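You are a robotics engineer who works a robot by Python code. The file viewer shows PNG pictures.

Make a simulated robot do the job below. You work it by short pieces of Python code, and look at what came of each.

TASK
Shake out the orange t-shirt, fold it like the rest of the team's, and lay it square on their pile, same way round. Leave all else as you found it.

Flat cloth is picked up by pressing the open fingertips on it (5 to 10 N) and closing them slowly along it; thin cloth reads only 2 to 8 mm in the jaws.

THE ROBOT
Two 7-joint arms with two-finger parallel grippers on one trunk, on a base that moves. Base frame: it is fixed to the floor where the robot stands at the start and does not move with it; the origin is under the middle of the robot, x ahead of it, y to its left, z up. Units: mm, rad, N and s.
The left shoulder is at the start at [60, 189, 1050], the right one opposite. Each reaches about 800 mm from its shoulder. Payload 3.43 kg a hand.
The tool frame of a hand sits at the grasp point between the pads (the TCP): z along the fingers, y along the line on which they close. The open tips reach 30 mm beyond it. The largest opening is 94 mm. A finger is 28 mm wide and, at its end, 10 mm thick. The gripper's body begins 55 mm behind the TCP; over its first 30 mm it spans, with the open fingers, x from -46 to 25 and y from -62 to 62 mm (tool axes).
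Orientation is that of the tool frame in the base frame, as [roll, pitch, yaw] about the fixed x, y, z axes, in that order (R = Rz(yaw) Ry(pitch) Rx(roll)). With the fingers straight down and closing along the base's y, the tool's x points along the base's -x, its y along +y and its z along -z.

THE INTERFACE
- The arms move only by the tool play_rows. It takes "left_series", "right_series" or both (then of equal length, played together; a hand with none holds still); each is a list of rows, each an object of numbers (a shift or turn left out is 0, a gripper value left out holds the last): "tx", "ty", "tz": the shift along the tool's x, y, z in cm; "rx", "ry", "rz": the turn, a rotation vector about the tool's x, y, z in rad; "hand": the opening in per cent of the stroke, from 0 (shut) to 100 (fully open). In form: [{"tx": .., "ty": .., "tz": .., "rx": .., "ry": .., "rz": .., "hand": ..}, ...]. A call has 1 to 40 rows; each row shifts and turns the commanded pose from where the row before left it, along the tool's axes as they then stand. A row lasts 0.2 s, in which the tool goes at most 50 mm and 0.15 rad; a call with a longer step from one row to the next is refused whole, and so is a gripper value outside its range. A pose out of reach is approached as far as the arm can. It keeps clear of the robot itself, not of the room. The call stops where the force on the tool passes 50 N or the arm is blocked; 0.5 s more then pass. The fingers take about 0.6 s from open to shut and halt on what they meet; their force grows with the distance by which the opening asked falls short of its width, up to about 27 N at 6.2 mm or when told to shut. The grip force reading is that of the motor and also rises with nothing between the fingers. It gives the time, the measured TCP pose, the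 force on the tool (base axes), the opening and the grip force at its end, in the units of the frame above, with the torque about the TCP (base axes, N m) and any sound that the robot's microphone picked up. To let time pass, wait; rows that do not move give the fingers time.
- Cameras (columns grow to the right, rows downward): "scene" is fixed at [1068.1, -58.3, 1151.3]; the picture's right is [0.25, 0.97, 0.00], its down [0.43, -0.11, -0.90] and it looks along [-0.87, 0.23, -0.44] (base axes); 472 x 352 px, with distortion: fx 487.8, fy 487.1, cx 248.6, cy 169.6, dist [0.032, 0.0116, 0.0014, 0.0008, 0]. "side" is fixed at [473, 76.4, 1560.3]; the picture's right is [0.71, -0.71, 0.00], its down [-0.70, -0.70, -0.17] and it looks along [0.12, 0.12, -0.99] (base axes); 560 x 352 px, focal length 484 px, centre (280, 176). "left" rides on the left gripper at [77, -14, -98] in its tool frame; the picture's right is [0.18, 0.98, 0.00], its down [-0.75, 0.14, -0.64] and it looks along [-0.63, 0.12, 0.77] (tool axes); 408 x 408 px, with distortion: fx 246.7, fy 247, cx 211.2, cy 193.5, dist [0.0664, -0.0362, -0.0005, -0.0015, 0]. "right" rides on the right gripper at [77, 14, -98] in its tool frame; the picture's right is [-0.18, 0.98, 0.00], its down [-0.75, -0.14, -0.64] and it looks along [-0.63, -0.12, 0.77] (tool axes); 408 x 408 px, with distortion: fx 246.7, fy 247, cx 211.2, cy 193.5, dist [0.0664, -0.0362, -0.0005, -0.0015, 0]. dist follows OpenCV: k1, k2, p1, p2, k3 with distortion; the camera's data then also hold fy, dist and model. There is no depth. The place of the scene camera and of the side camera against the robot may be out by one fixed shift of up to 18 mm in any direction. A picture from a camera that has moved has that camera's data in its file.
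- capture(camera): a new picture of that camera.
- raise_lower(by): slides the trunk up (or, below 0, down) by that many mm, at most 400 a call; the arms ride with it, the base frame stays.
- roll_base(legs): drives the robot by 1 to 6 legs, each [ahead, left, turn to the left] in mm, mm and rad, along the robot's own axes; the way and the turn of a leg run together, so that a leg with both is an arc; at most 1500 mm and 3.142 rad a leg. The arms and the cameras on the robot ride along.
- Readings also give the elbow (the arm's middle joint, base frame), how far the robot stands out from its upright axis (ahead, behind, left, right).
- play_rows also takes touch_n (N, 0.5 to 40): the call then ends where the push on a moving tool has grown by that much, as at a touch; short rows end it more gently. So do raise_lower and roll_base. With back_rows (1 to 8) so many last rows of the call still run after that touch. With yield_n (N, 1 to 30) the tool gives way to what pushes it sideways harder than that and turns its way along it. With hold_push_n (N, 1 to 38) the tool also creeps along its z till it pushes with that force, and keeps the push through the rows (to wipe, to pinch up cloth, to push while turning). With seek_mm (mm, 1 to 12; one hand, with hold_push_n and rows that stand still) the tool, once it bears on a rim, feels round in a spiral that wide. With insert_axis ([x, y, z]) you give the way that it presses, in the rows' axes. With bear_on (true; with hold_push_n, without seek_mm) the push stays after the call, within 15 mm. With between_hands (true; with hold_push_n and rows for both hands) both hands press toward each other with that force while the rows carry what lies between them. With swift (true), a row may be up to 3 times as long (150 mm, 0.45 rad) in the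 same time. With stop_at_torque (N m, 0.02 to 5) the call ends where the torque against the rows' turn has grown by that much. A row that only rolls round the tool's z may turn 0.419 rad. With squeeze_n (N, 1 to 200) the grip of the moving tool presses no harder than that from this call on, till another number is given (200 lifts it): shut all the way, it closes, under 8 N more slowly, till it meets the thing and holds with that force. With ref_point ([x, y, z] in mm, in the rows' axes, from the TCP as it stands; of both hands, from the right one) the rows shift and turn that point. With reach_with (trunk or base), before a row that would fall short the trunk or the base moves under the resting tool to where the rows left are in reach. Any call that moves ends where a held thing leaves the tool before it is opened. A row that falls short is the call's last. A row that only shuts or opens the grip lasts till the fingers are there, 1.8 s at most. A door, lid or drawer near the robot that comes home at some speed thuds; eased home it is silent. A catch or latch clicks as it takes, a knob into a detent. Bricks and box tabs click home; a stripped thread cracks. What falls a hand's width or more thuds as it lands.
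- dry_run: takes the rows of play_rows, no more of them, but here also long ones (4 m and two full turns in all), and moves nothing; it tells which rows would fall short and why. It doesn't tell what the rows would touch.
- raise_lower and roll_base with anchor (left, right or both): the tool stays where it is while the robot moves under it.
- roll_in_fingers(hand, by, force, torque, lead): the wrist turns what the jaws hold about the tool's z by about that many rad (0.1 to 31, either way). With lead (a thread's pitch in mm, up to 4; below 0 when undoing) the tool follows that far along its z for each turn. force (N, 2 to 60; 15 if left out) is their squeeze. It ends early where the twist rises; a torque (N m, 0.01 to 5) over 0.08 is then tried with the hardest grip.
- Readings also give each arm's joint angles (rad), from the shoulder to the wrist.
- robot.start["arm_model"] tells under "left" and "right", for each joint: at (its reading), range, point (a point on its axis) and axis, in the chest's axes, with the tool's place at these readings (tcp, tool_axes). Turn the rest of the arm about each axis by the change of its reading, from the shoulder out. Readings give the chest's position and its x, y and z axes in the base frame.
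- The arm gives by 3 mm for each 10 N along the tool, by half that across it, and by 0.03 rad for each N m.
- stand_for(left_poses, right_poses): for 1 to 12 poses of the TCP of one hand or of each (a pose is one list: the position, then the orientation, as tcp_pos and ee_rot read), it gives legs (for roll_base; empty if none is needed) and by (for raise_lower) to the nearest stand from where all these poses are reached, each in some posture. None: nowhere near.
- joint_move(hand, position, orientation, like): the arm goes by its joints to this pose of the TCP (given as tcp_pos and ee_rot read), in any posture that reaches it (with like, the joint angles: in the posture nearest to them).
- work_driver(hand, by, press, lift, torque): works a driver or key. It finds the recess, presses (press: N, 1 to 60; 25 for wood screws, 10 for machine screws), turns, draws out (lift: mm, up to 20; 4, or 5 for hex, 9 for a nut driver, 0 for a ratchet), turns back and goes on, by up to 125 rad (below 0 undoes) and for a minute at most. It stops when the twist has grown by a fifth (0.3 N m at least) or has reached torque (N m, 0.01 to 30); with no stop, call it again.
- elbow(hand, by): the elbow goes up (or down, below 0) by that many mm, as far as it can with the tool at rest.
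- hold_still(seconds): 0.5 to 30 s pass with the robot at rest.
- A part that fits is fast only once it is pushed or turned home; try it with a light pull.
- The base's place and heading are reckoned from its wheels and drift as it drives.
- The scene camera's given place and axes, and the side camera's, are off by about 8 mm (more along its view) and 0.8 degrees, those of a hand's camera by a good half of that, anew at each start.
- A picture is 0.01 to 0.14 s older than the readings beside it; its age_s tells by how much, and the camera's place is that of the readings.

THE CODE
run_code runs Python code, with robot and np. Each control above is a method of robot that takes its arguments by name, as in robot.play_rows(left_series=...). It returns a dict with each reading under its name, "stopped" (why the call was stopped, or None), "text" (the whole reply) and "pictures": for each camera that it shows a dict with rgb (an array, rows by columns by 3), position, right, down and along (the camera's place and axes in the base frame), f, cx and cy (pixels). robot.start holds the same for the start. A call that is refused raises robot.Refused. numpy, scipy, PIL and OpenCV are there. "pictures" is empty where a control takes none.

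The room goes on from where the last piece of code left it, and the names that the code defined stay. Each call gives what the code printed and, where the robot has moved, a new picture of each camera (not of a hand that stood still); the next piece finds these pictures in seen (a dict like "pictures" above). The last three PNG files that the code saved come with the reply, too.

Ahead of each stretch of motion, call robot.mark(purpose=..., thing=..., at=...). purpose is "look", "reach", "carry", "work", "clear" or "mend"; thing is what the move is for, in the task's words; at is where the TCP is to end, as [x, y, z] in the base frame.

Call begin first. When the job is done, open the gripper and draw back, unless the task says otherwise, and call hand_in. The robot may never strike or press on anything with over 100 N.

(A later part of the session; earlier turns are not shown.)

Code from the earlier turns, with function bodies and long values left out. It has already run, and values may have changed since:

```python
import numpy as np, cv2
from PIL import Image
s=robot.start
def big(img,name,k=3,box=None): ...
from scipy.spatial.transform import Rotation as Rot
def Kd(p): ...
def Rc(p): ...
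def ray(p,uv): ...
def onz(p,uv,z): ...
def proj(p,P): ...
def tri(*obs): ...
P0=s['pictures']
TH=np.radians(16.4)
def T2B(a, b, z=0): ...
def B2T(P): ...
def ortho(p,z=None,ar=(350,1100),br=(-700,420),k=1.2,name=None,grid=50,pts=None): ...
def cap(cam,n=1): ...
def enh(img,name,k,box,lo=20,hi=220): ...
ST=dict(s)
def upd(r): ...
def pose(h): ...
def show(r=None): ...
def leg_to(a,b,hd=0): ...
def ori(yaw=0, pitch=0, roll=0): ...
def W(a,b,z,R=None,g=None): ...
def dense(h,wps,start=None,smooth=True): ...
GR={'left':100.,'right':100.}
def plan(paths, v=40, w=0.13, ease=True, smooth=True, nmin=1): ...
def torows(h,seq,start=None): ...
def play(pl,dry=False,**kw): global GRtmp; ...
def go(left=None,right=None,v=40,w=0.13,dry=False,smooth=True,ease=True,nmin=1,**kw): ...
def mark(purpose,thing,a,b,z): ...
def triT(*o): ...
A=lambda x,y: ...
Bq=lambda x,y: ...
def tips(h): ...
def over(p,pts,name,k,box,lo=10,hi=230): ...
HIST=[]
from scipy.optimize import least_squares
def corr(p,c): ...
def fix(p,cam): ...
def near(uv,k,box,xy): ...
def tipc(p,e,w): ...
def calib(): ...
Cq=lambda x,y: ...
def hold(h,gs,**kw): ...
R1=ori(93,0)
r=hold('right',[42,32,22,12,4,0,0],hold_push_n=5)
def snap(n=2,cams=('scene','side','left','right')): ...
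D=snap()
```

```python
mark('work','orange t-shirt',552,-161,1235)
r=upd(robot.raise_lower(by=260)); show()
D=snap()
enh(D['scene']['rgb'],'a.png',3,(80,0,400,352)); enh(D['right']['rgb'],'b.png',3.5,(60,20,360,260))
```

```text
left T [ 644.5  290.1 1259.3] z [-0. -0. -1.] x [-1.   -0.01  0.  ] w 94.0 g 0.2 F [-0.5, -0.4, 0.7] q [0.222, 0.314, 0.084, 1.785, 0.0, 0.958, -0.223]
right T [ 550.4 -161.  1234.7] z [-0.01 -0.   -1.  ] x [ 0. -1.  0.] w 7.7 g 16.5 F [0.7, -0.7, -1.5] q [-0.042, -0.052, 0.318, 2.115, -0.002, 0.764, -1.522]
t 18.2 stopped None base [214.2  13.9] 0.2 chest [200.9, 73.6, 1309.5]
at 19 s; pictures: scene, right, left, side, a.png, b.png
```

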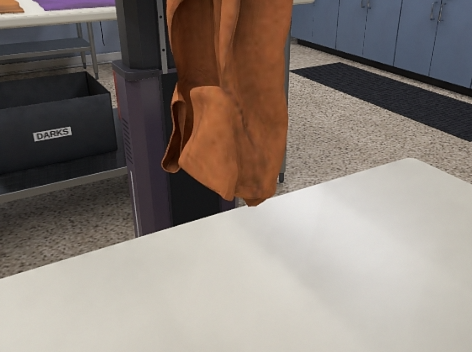

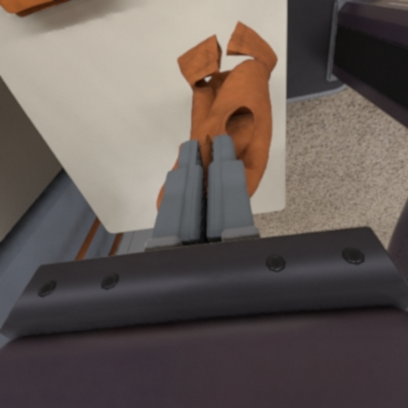

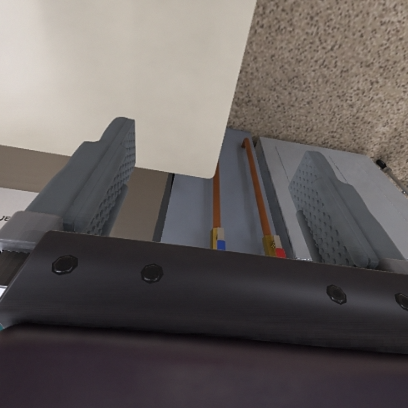

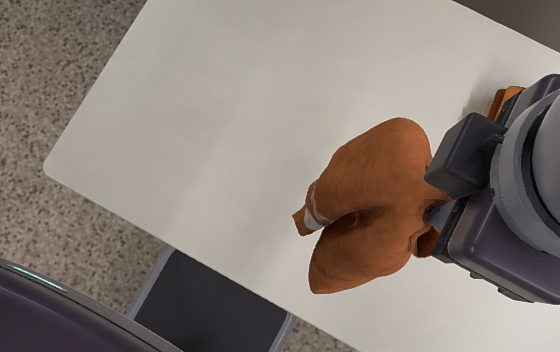

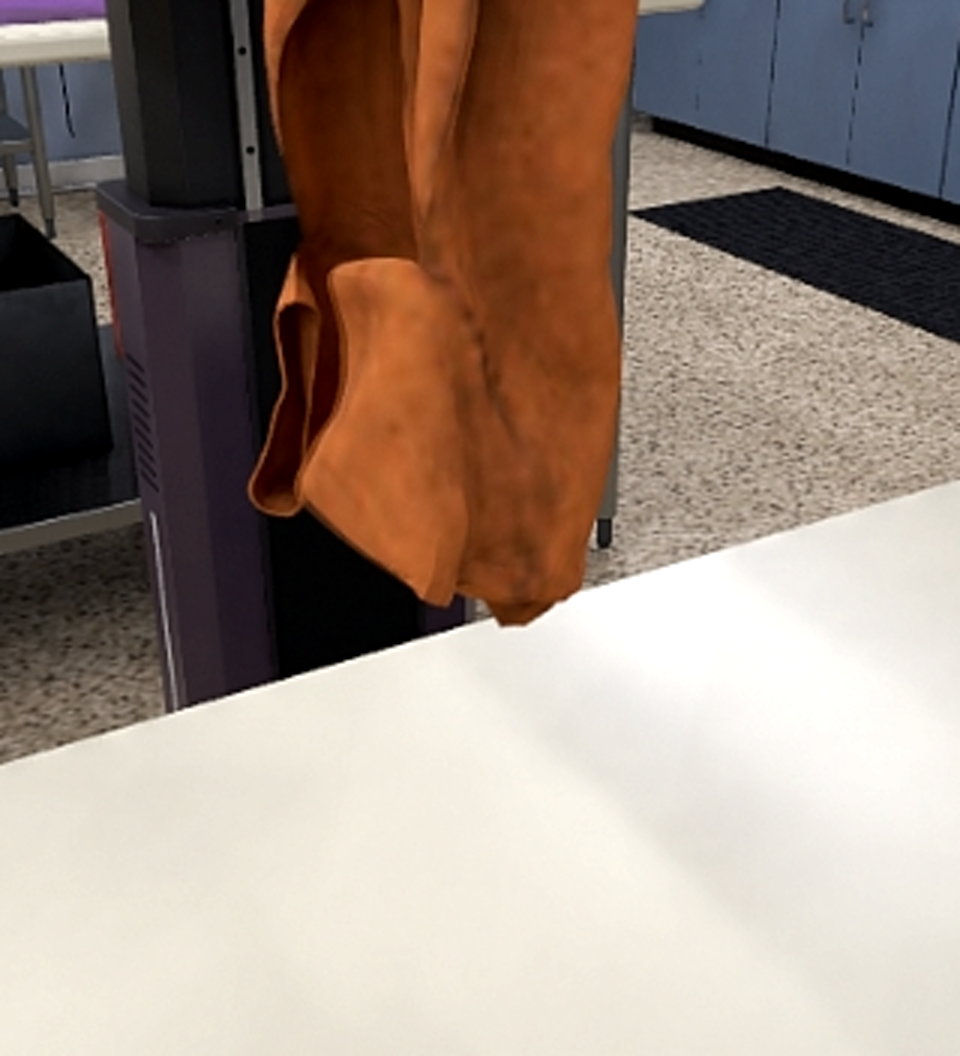

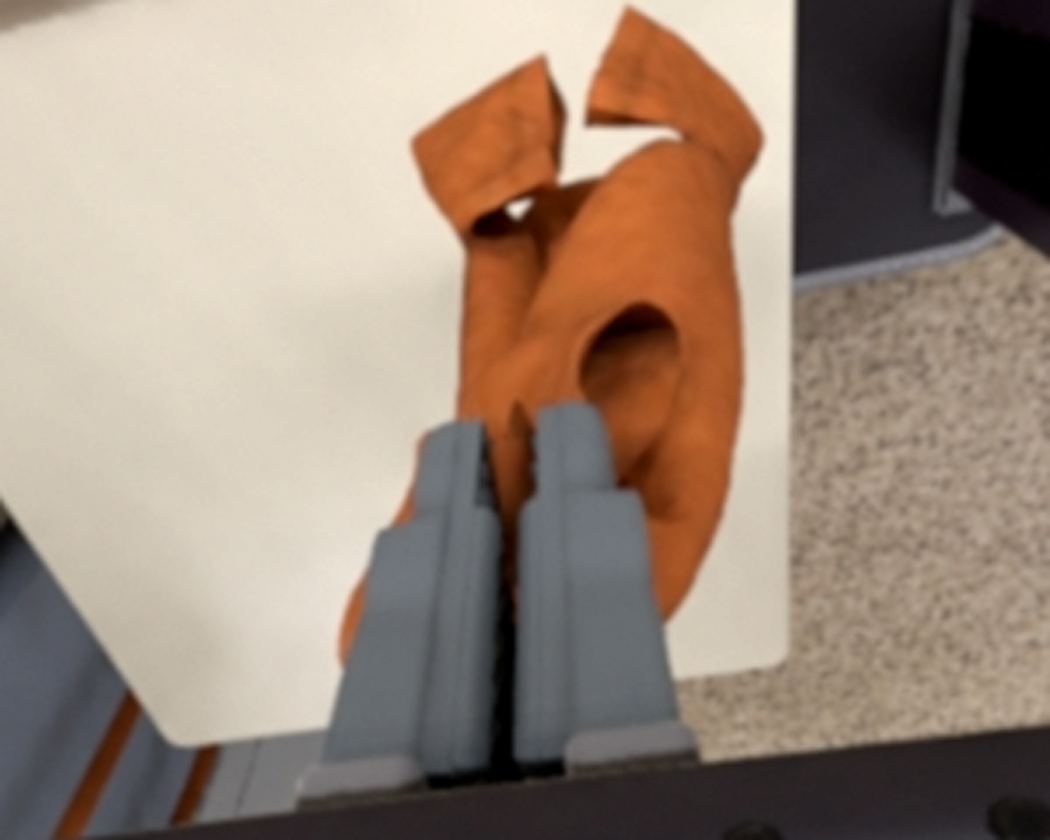

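```python
a_=lambda x,y:(80+x/3-.5,y/3-.5); b_=lambda x,y:(60+x/3.5-.5,20+y/3.5-.5)
print('far shoulder',triT((D['scene'],a_(440,603)),(D['right'],b_(413,143))))
print('far sleeve top',triT((D['scene'],a_(302,490)),(D['right'],b_(543,57))))
print('near sleeve top',triT((D['scene'],a_(255,505)),(D['right'],b_(630,8))))
print('near sleeve under',triT((D['scene'],a_(290,305)),(D['right'],b_(588,122))))
print('bottom',triT((D['scene'],a_(515,625)),(D['side'],(293,216))),triT((D['scene'],a_(515,625)),(D['side'],(303,236))))
enh(D['side']['rgb'],'a.png',5,(270,100,480,310))
# column: black strip edges in start and later scene pictures
def toRobot(p,st):
    x,y,h=st['robot x, y, heading']; R=Rot.from_euler('z',-h); q=dict(p)
    q['position']=R.apply(np.array(p['position'])-[x,y,0])
    for k in('right','down','along'): q[k]=R.apply(p[k])
    return q
q0=toRobot(fix(P0['scene'],'scene'),s); q1=toRobot(D['scene'],ST)
for u0,u1 in(((146,200),(171,200)),((193,200),(222,205))):
    o0,v0=ray(q0,u0);o1,v1=ray(q1,u1)
    t=np.linalg.solve(np.c_[v0[:2],-v1[:2]],(o1-o0)[:2]); print((o0+v0*t[0]).round())
big(D['scene']['rgb'],'b.png',2.5)
```

```text
far shoulder (array([ 604.3, -156.8,  889.5]), [3.1, 3.1])
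far sleeve top (array([ 540.6, -180.4,  912.1]), [2.3, 2.3])
near sleeve top (array([ 502.7, -186.5,  891.5]), [1.2, 1.2])
near sleeve under (array([ 526.5, -171. ,  977.9]), [5.9, 5.9])
bottom (array([523.3, -67.7, 813.7]), [12.4, 12.4]) (array([512.4, -80.7, 811.1]), [4.3, 4.3])
[-89. -59. 512.]
[-90.  63. 496.]
at 19 s; pictures: a.png, b.png
```

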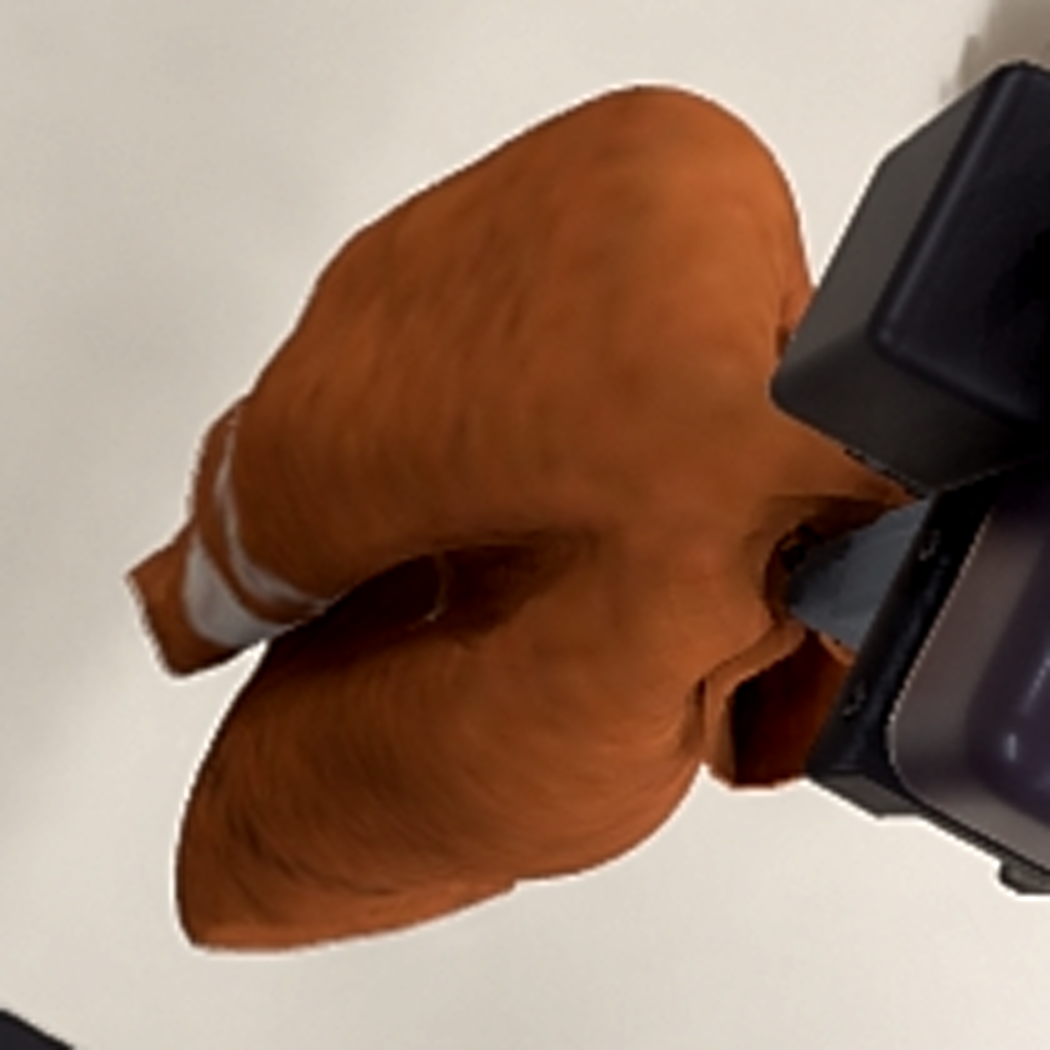

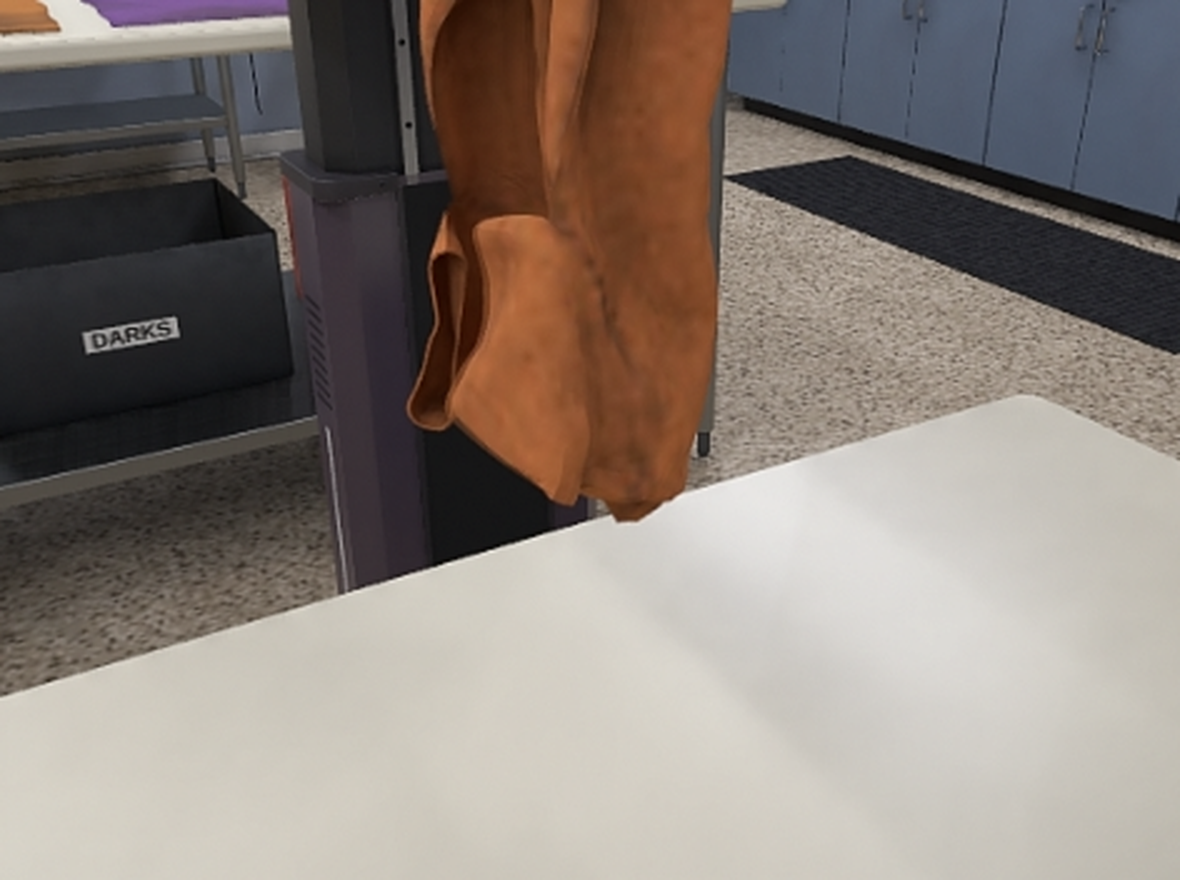

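```python
AM=s['arm_model']
def fk(h,q,full=False):
    m=AM[h]; R=np.eye(3); t=np.zeros(3); pts=[]
    for i in range(7):
        ax=np.array(m['axis'][i]); ax=ax/np.linalg.norm(ax); p=np.array(m['point'][i]); d=q[i]-m['at'][i]
        K=np.array([[0,-ax[2],ax[1]],[ax[2],0,-ax[0]],[-ax[1],ax[0],0]]); Ri=np.eye(3)+np.sin(d)*K+(1-np.cos(d))*K@K
        pts.append(R@p+t)
        t=R@(p-Ri@p)+t; R=R@Ri
    P=R@np.array(m['tcp'])+t; M=R@np.array(m['tool_axes']).T
    return (P,M,pts) if full else (P,M)
def ik(h,P,R,stand,q0=None):
    # P in base frame, stand=(a,b,heading deg,chest z)
    C=T2B(stand[0],stand[1],stand[3]); Rb=Rot.from_euler('z',TH+np.radians(stand[2]))
    p=Rb.inv().apply(P-C); M=(Rb.inv()*R).as_matrix(); rg=np.array(AM[h]['range'])
    q0=np.clip(np.array(q0 if q0 is not None else [0,0.5,0.4,1.6,0,0.6,0.]),rg[:,0]+1e-3,rg[:,1]-1e-3)
    def res(q):
        a,b=fk(h,q); return np.r_[a-p,300*Rot.from_matrix(M.T@b).as_rotvec(),0.3*(q-q0)]
    o=least_squares(res,q0,bounds=(rg[:,0],rg[:,1]),max_nfev=40)
    return float(np.linalg.norm(o.fun[:6])),o.x
import time; t0=time.time()
for cz,z in((1050,775),(1150,775),(1250,775),(1309,775),(1150,1000),(1250,1000),(1250,1200),(1309,1230)):
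    for pit in(0,25):
        ok=[d for d in range(80,700,40) if ik('right',T2B(59+d,-189,z),ori(0,pit),(0,0,0,cz))[0]<2]
        print(cz,z,pit,ok[:1],ok[-1:])
print(time.time()-t0)
```

```text
1050 775 0 [80] [560]
1050 775 25 [80] [640]
1150 775 0 [80] [560]
1150 775 25 [80] [640]
1250 775 0 [80] [520]
1250 775 25 [80] [600]
1309 775 0 [80] [480]
1309 775 25 [80] [560]
1150 1000 0 [160] [480]
1150 1000 25 [240] [640]
1250 1000 0 [80] [520]
1250 1000 25 [80] [640]
1250 1200 0 [200] [400]
1250 1200 25 [280] [640]
1309 1230 0 [200] [440]
1309 1230 25 [280] [640]
44.57382869720459
at 19 s; pictures: none, as the robot has not moved
```

```python
pR=P0['right']
print('leg foot',B2T(onz(pR,(123,120),0)).round(),[B2T(onz(pR,(64,203),z)).round() for z in(400,500,550,600)])
print('right end',B2T(onz(pR,(0,262),743)).round(),B2T(onz(pR,(20,274),743)).round(),'front',B2T(onz(pR,(0,239),743)).round())
sd=D['side']; s0=fix(P0['side'],'side')
for z in(150,200,250,300):
    print(z,[ (B2T(onz(sd,uv,z))[:2]-[214,14]).round().tolist() for uv in((127,317),(163,247),(293,316),(272,351))],[onz(s0,uv,z)[:2].round().tolist() for uv in((113,351),(160,305),(192,289),(205,305),(253,351))])
big(D['right']['rgb'],'a.png',2.5); big(D['side']['rgb'],'b.png',2.2)
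```

```text
leg foot [ 480. -681.    0.] [array([ 542., -860.,  400.]), array([ 497., -749.,  500.]), array([ 475., -693.,  550.]), array([ 453., -638.,  600.])]
right end [ 450. -731.  743.] [ 500. -734.  743.] front [ 402. -661.  743.]
150 [[-97.0, 211.0], [117.0, 222.0], [127.0, -194.0], [17.0, -188.0]] [[-39.0, 209.0], [136.0, 208.0], [229.0, 176.0], [225.0, 119.0], [234.0, -65.0]]
200 [[-85.0, 201.0], [122.0, 212.0], [132.0, -190.0], [26.0, -184.0]] [[-21.0, 204.0], [148.0, 203.0], [238.0, 172.0], [234.0, 117.0], [242.0, -60.0]]
250 [[-72.0, 190.0], [127.0, 201.0], [136.0, -186.0], [34.0, -180.0]] [[-3.0, 198.0], [159.0, 198.0], [246.0, 169.0], [242.0, 115.0], [251.0, -55.0]]
300 [[-60.0, 180.0], [131.0, 190.0], [141.0, -182.0], [42.0, -177.0]] [[15.0, 193.0], [171.0, 193.0], [255.0, 165.0], [251.0, 113.0], [259.0, -50.0]]
at 19 s; pictures: a.png, b.png
```

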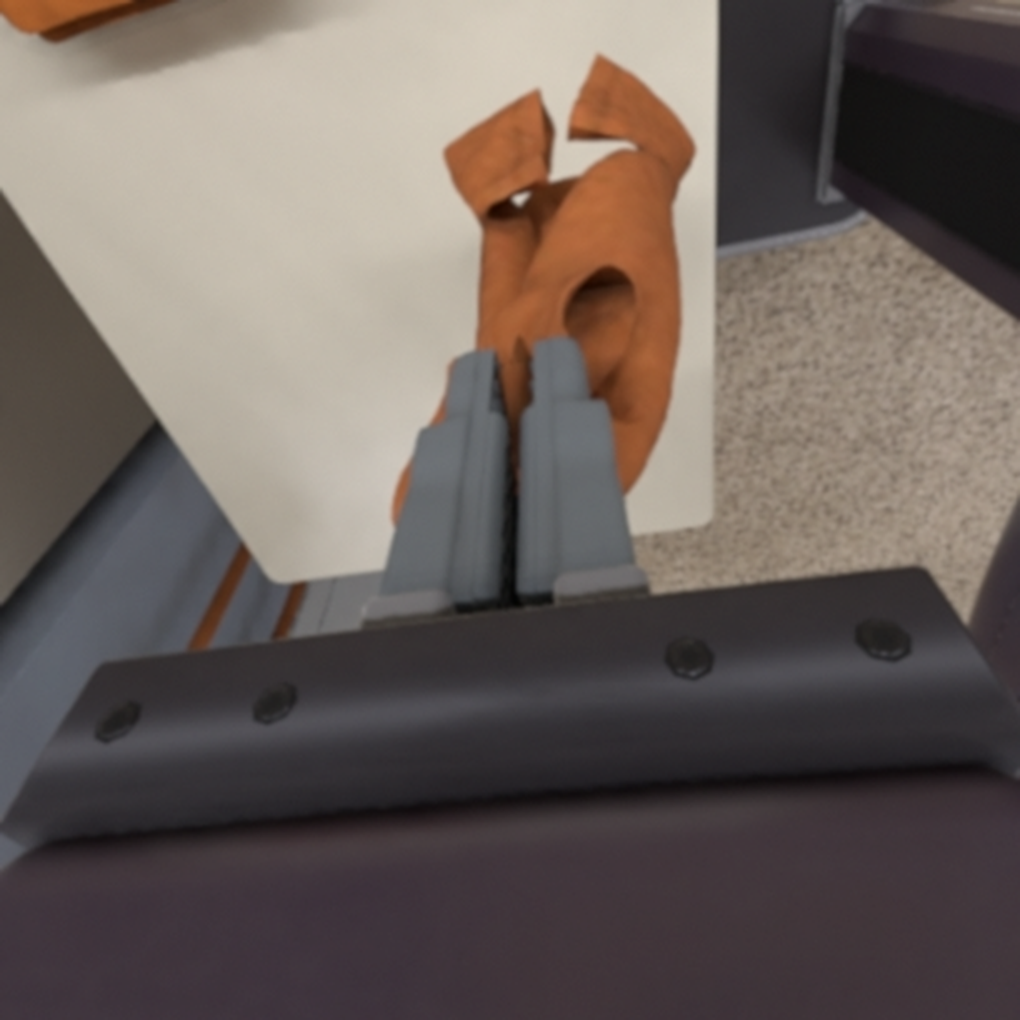

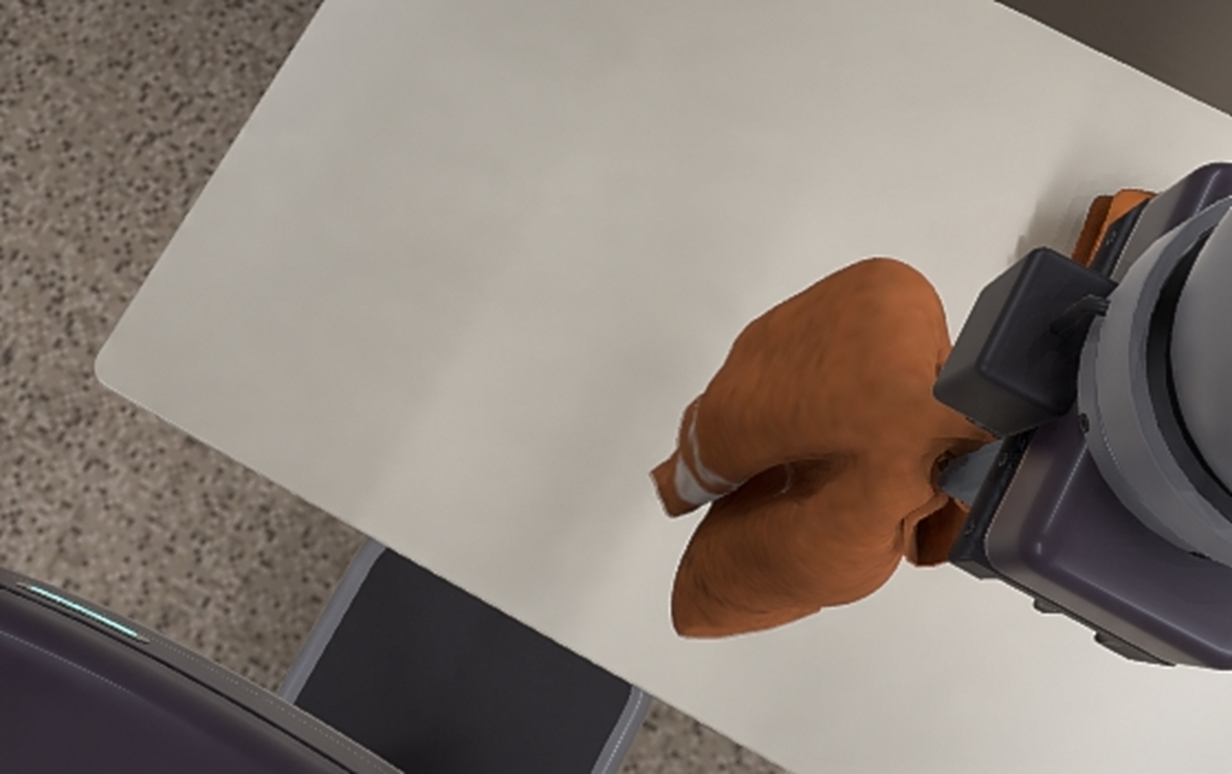

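```python
mark('carry','orange t-shirt',880,30,815)
r=upd(robot.roll_base(legs=[[82,0,0]])); show()
pl=plan({'right':[W(575,-50,1215,ori(35,0)),W(545,25,1178,ori(0,0)),W(610,30,1085,ori(0,3)),W(740,30,950,ori(0,15)),W(880,30,818,ori(0,28))]},v=36)
play(pl,dry=True)
```

```text
left T [ 729.4  290.5 1259.6] z [-0.01 -0.   -1.  ] x [-1.   -0.01  0.01] w 94.0 g 0.0 F [0.9, -0.5, 0.1] q [0.222, 0.316, 0.084, 1.784, 0.0, 0.962, -0.222]
right T [ 635.8 -160.2 1233.1] z [-0.01 -0.   -1.  ] x [-0. -1.  0.] w 7.7 g 17.0 F [0.7, -0.4, -0.2] q [-0.042, -0.051, 0.318, 2.114, -0.002, 0.768, -1.522]
t 21.0 stopped None base [288.  14.] 0.4 chest [282.7, 98.4, 1309.0]
28 rows: every row is in reach
at 21 s; pictures: scene, right, left, side
```

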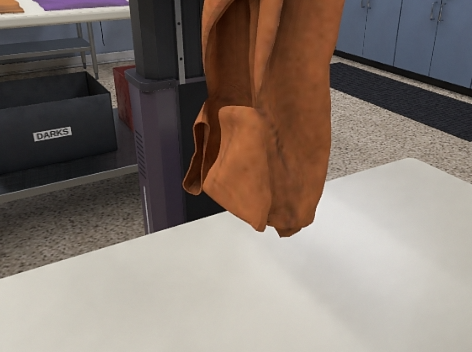

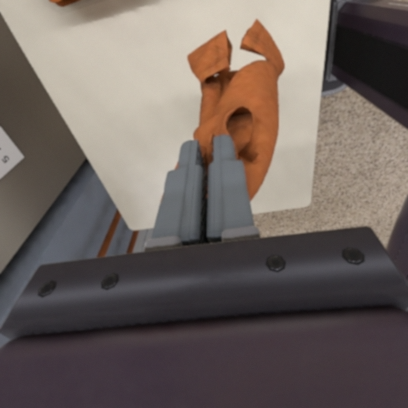

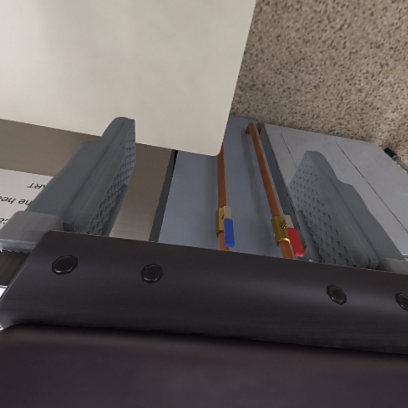

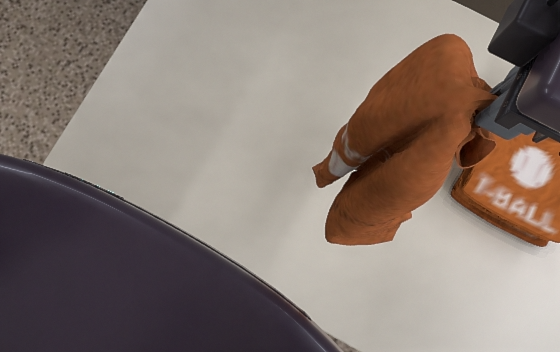

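```python
r=play(pl); show()
D=snap()
ortho(D['side'],name='o1.png'); enh(D['scene']['rgb'],'a.png',4,(190,130,472,352))
```

```text
left T [ 726.8  291.8 1259. ] z [-0. -0. -1.] x [-1.   -0.01  0.  ] w 94.0 g 0.1 F [-0.1, 0.1, 0.5] q [0.222, 0.335, 0.038, 1.813, 0.0, 0.955, -0.223]
right T [877.1  31.4 819.5] z [ 0.47  0.   -0.88] x [-0.88  0.   -0.47] w 6.9 g 15.2 F [-0.4, 0.4, -0.2] q [-0.44, 1.62, 0.394, 0.513, -0.901, 0.262, 1.286]
t 30.1 stopped None base [287.5  14. ] 0.4 chest [279.2, 97.9, 1308.4]
at 30 s; pictures: scene, right, side, o1.png, a.png
```

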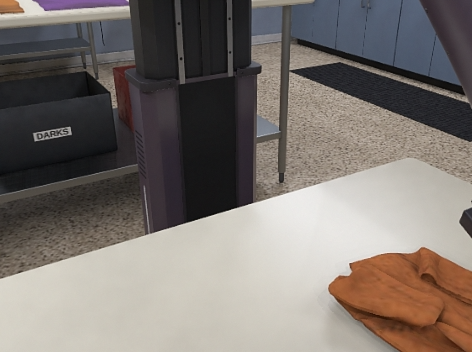

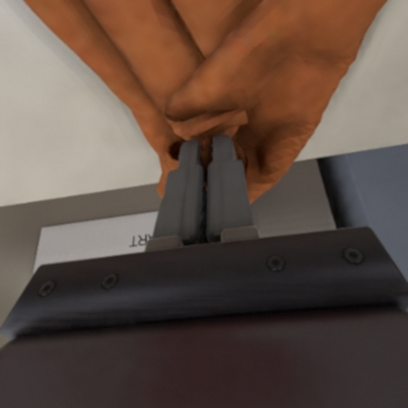

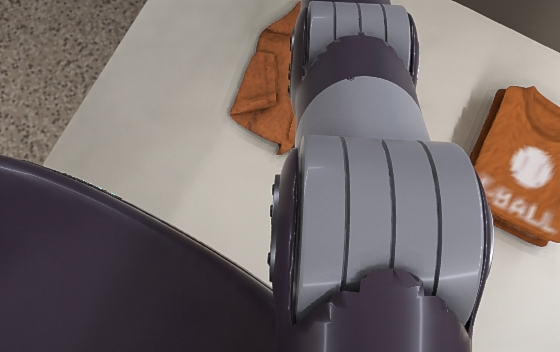

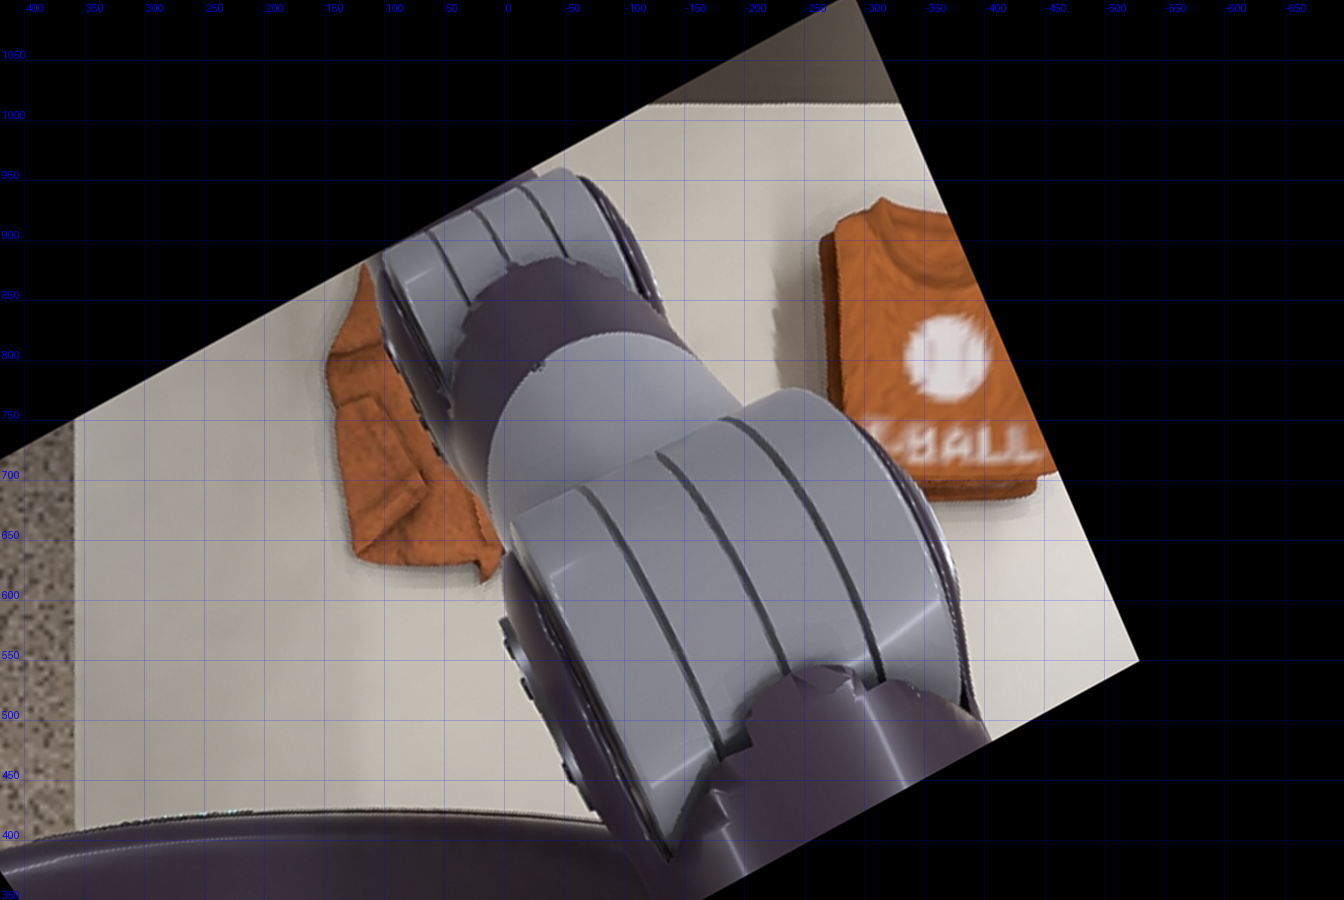

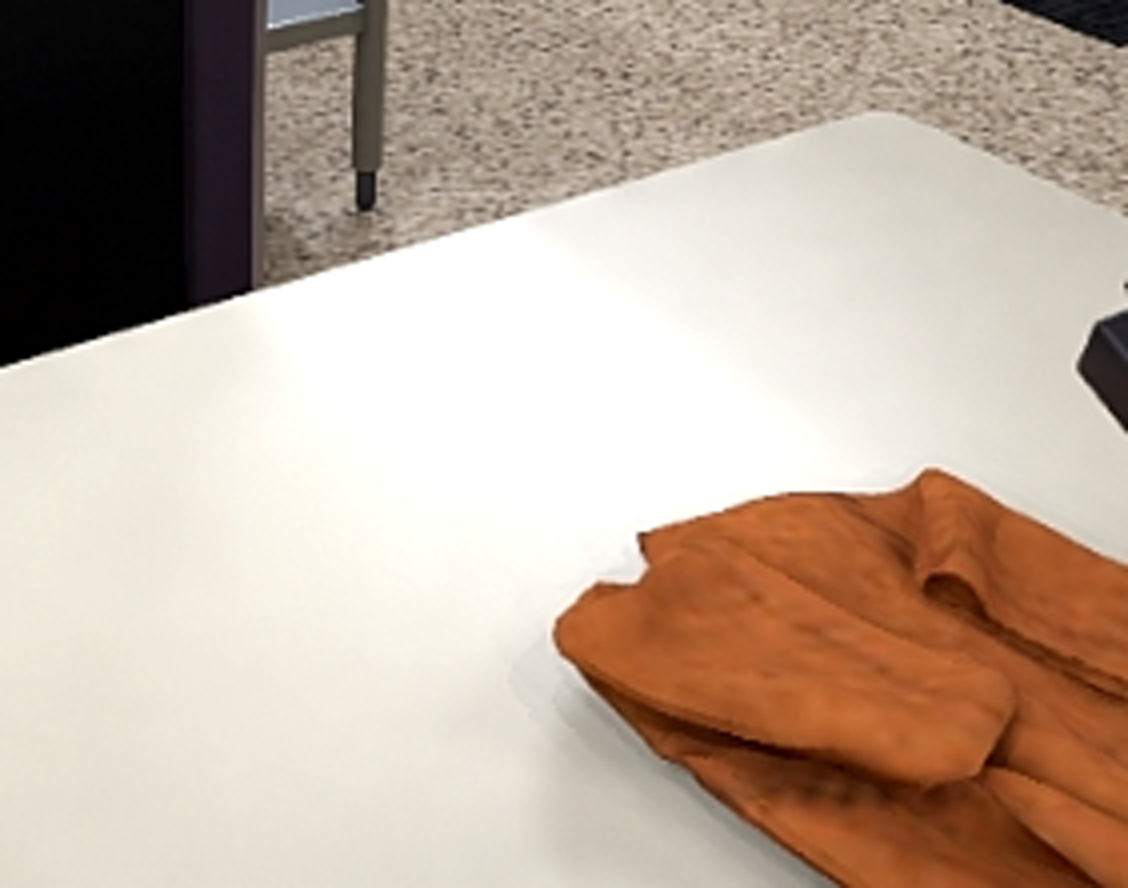

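```python
mark('clear','orange t-shirt',640,-200,930)
hold('right',[30,55,55])
r=go(right=[W(855,20,880,ori(0,24),55),W(740,-110,935,ori(0,10),55),W(640,-200,930,ori(0,0),55)],
     left=[W(720,285,1190,ori(0,0),90),W(680,260,1050,ori(0,0),70),W(640,230,930,ori(0,0),55)],v=42); show()
D=snap()
ortho(D['side'],name='o1.png',ar=(500,1000),br=(-250,300),k=2.2); enh(D['scene']['rgb'],'a.png',6,(300,200,472,352))
```

```text
right ends 5.0 mm from aim
left T [639.4 228.6 927.8] z [ 0. -0. -1.] x [-1. -0. -0.] w 52.0 g 0.0 F [1.0, -0.2, -0.2] q [0.079, 0.846, 0.553, 1.852, -0.014, -0.112, -0.068]
right T [ 642.  -204.4  931.2] z [-0.  0. -1.] x [-1. -0.  0.] w 52.2 g 0.0 F [0.1, 0.0, 0.2] q [0.11, 0.637, 0.904, 1.6, -0.969, -0.003, 0.862]
t 35.1 stopped None base [287.6  14. ] 0.4 chest [278.3, 95.8, 1309.9]
at 35 s; pictures: scene, right, left, side, o1.png, a.png
```

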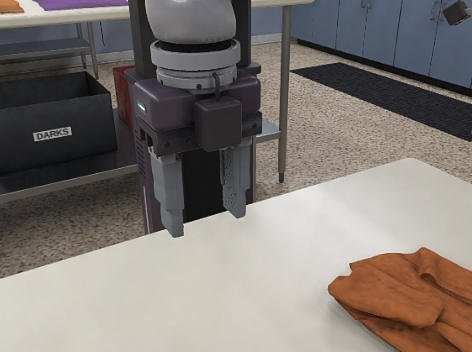

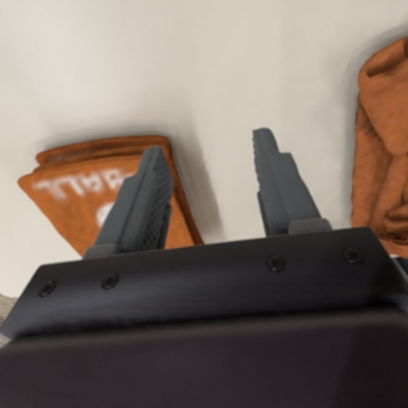

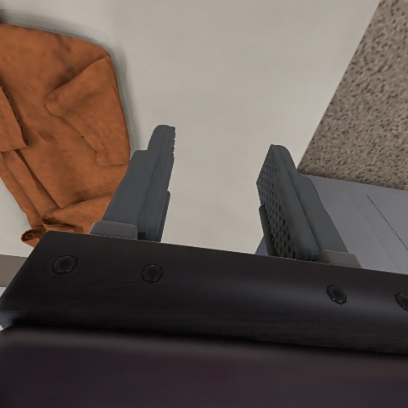

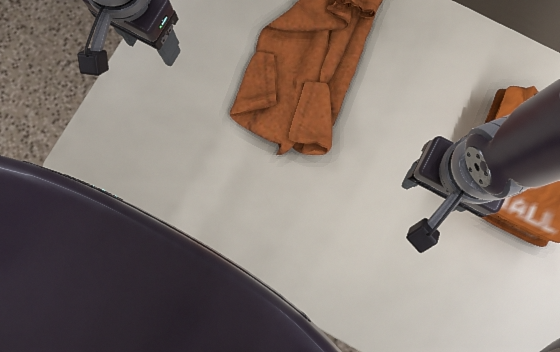

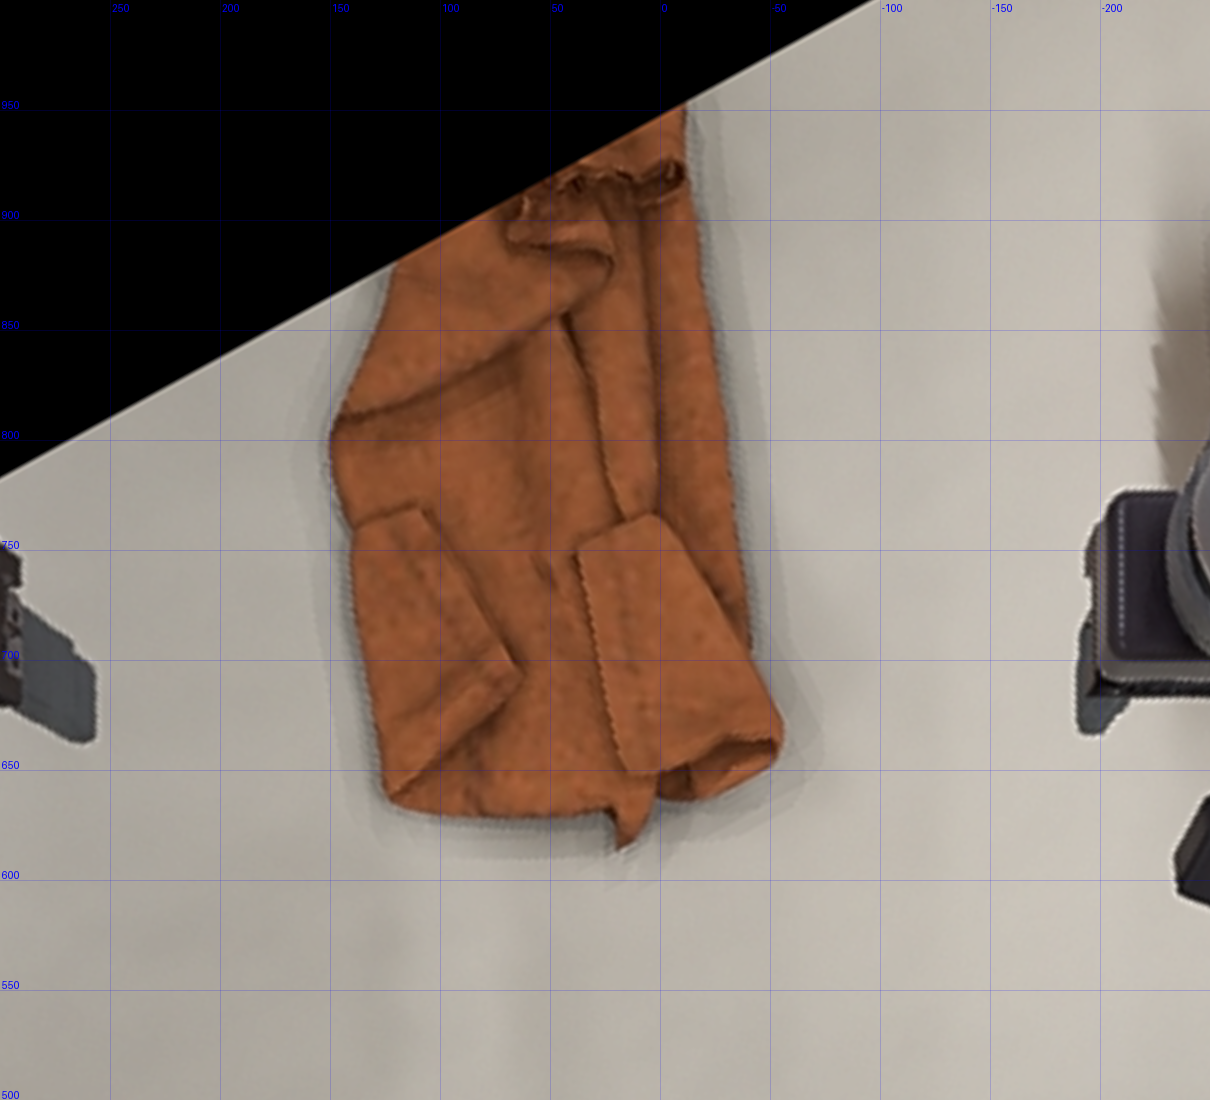

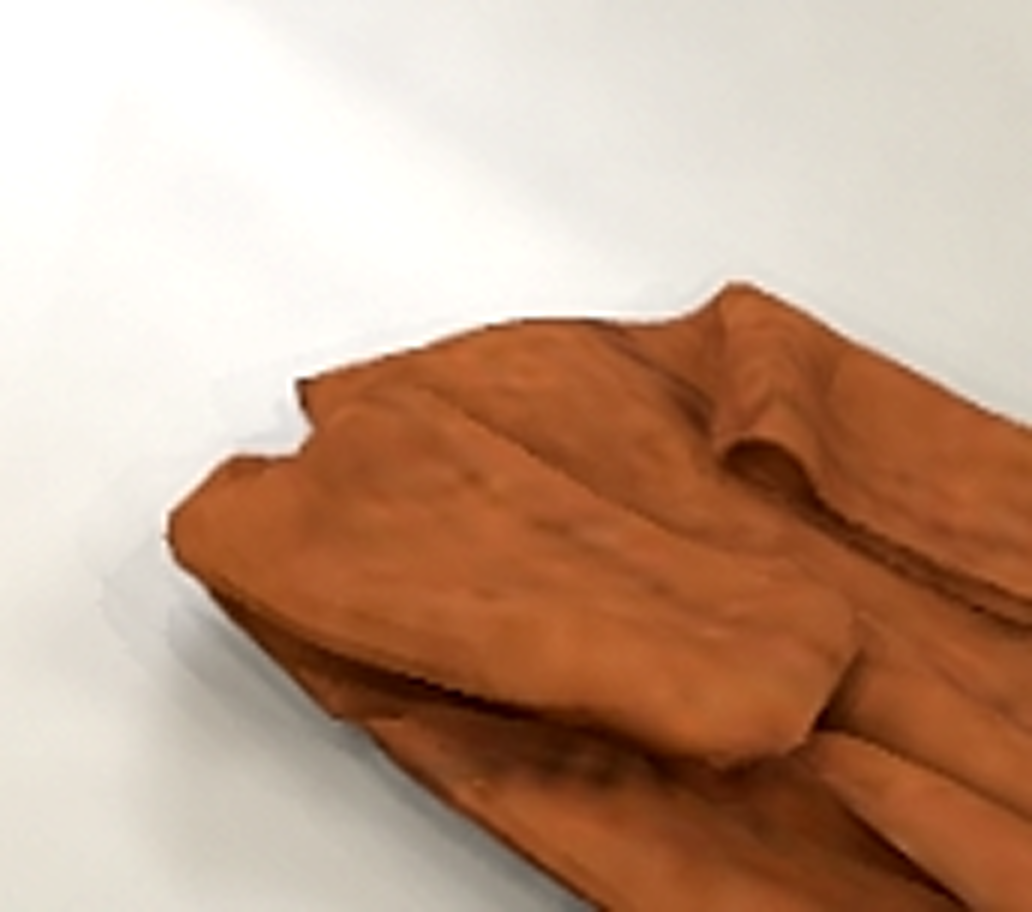

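```python
ortho(D['left'],name='o1.png',ar=(550,1030),br=(-120,250),k=2.4); ortho(D['right'],name='o2.png',ar=(550,1030),br=(-520,150),k=2)
pts=np.vstack([tips('right'),tips('left')])
over(D['side'],pts,'a.png',8,(385,140,450,210)); over(D['side'],pts,'b.png',8,(140,10,205,80)); over(D['scene'],pts,'c.png',8,(155,180,260,250))
ims=[Image.open(n) for n in('a.png','b.png','c.png')]
Wd=Image.new('RGB',(sum(i.width for i in ims),560)); x=0
for i in ims: Wd.paste(i,(x,0)); x+=i.width
Wd.save('d.png')
import os
for n in('a.png','b.png','c.png'): os.remove(n)
```

```text
at 35 s; pictures: o1.png, o2.png, d.png
```

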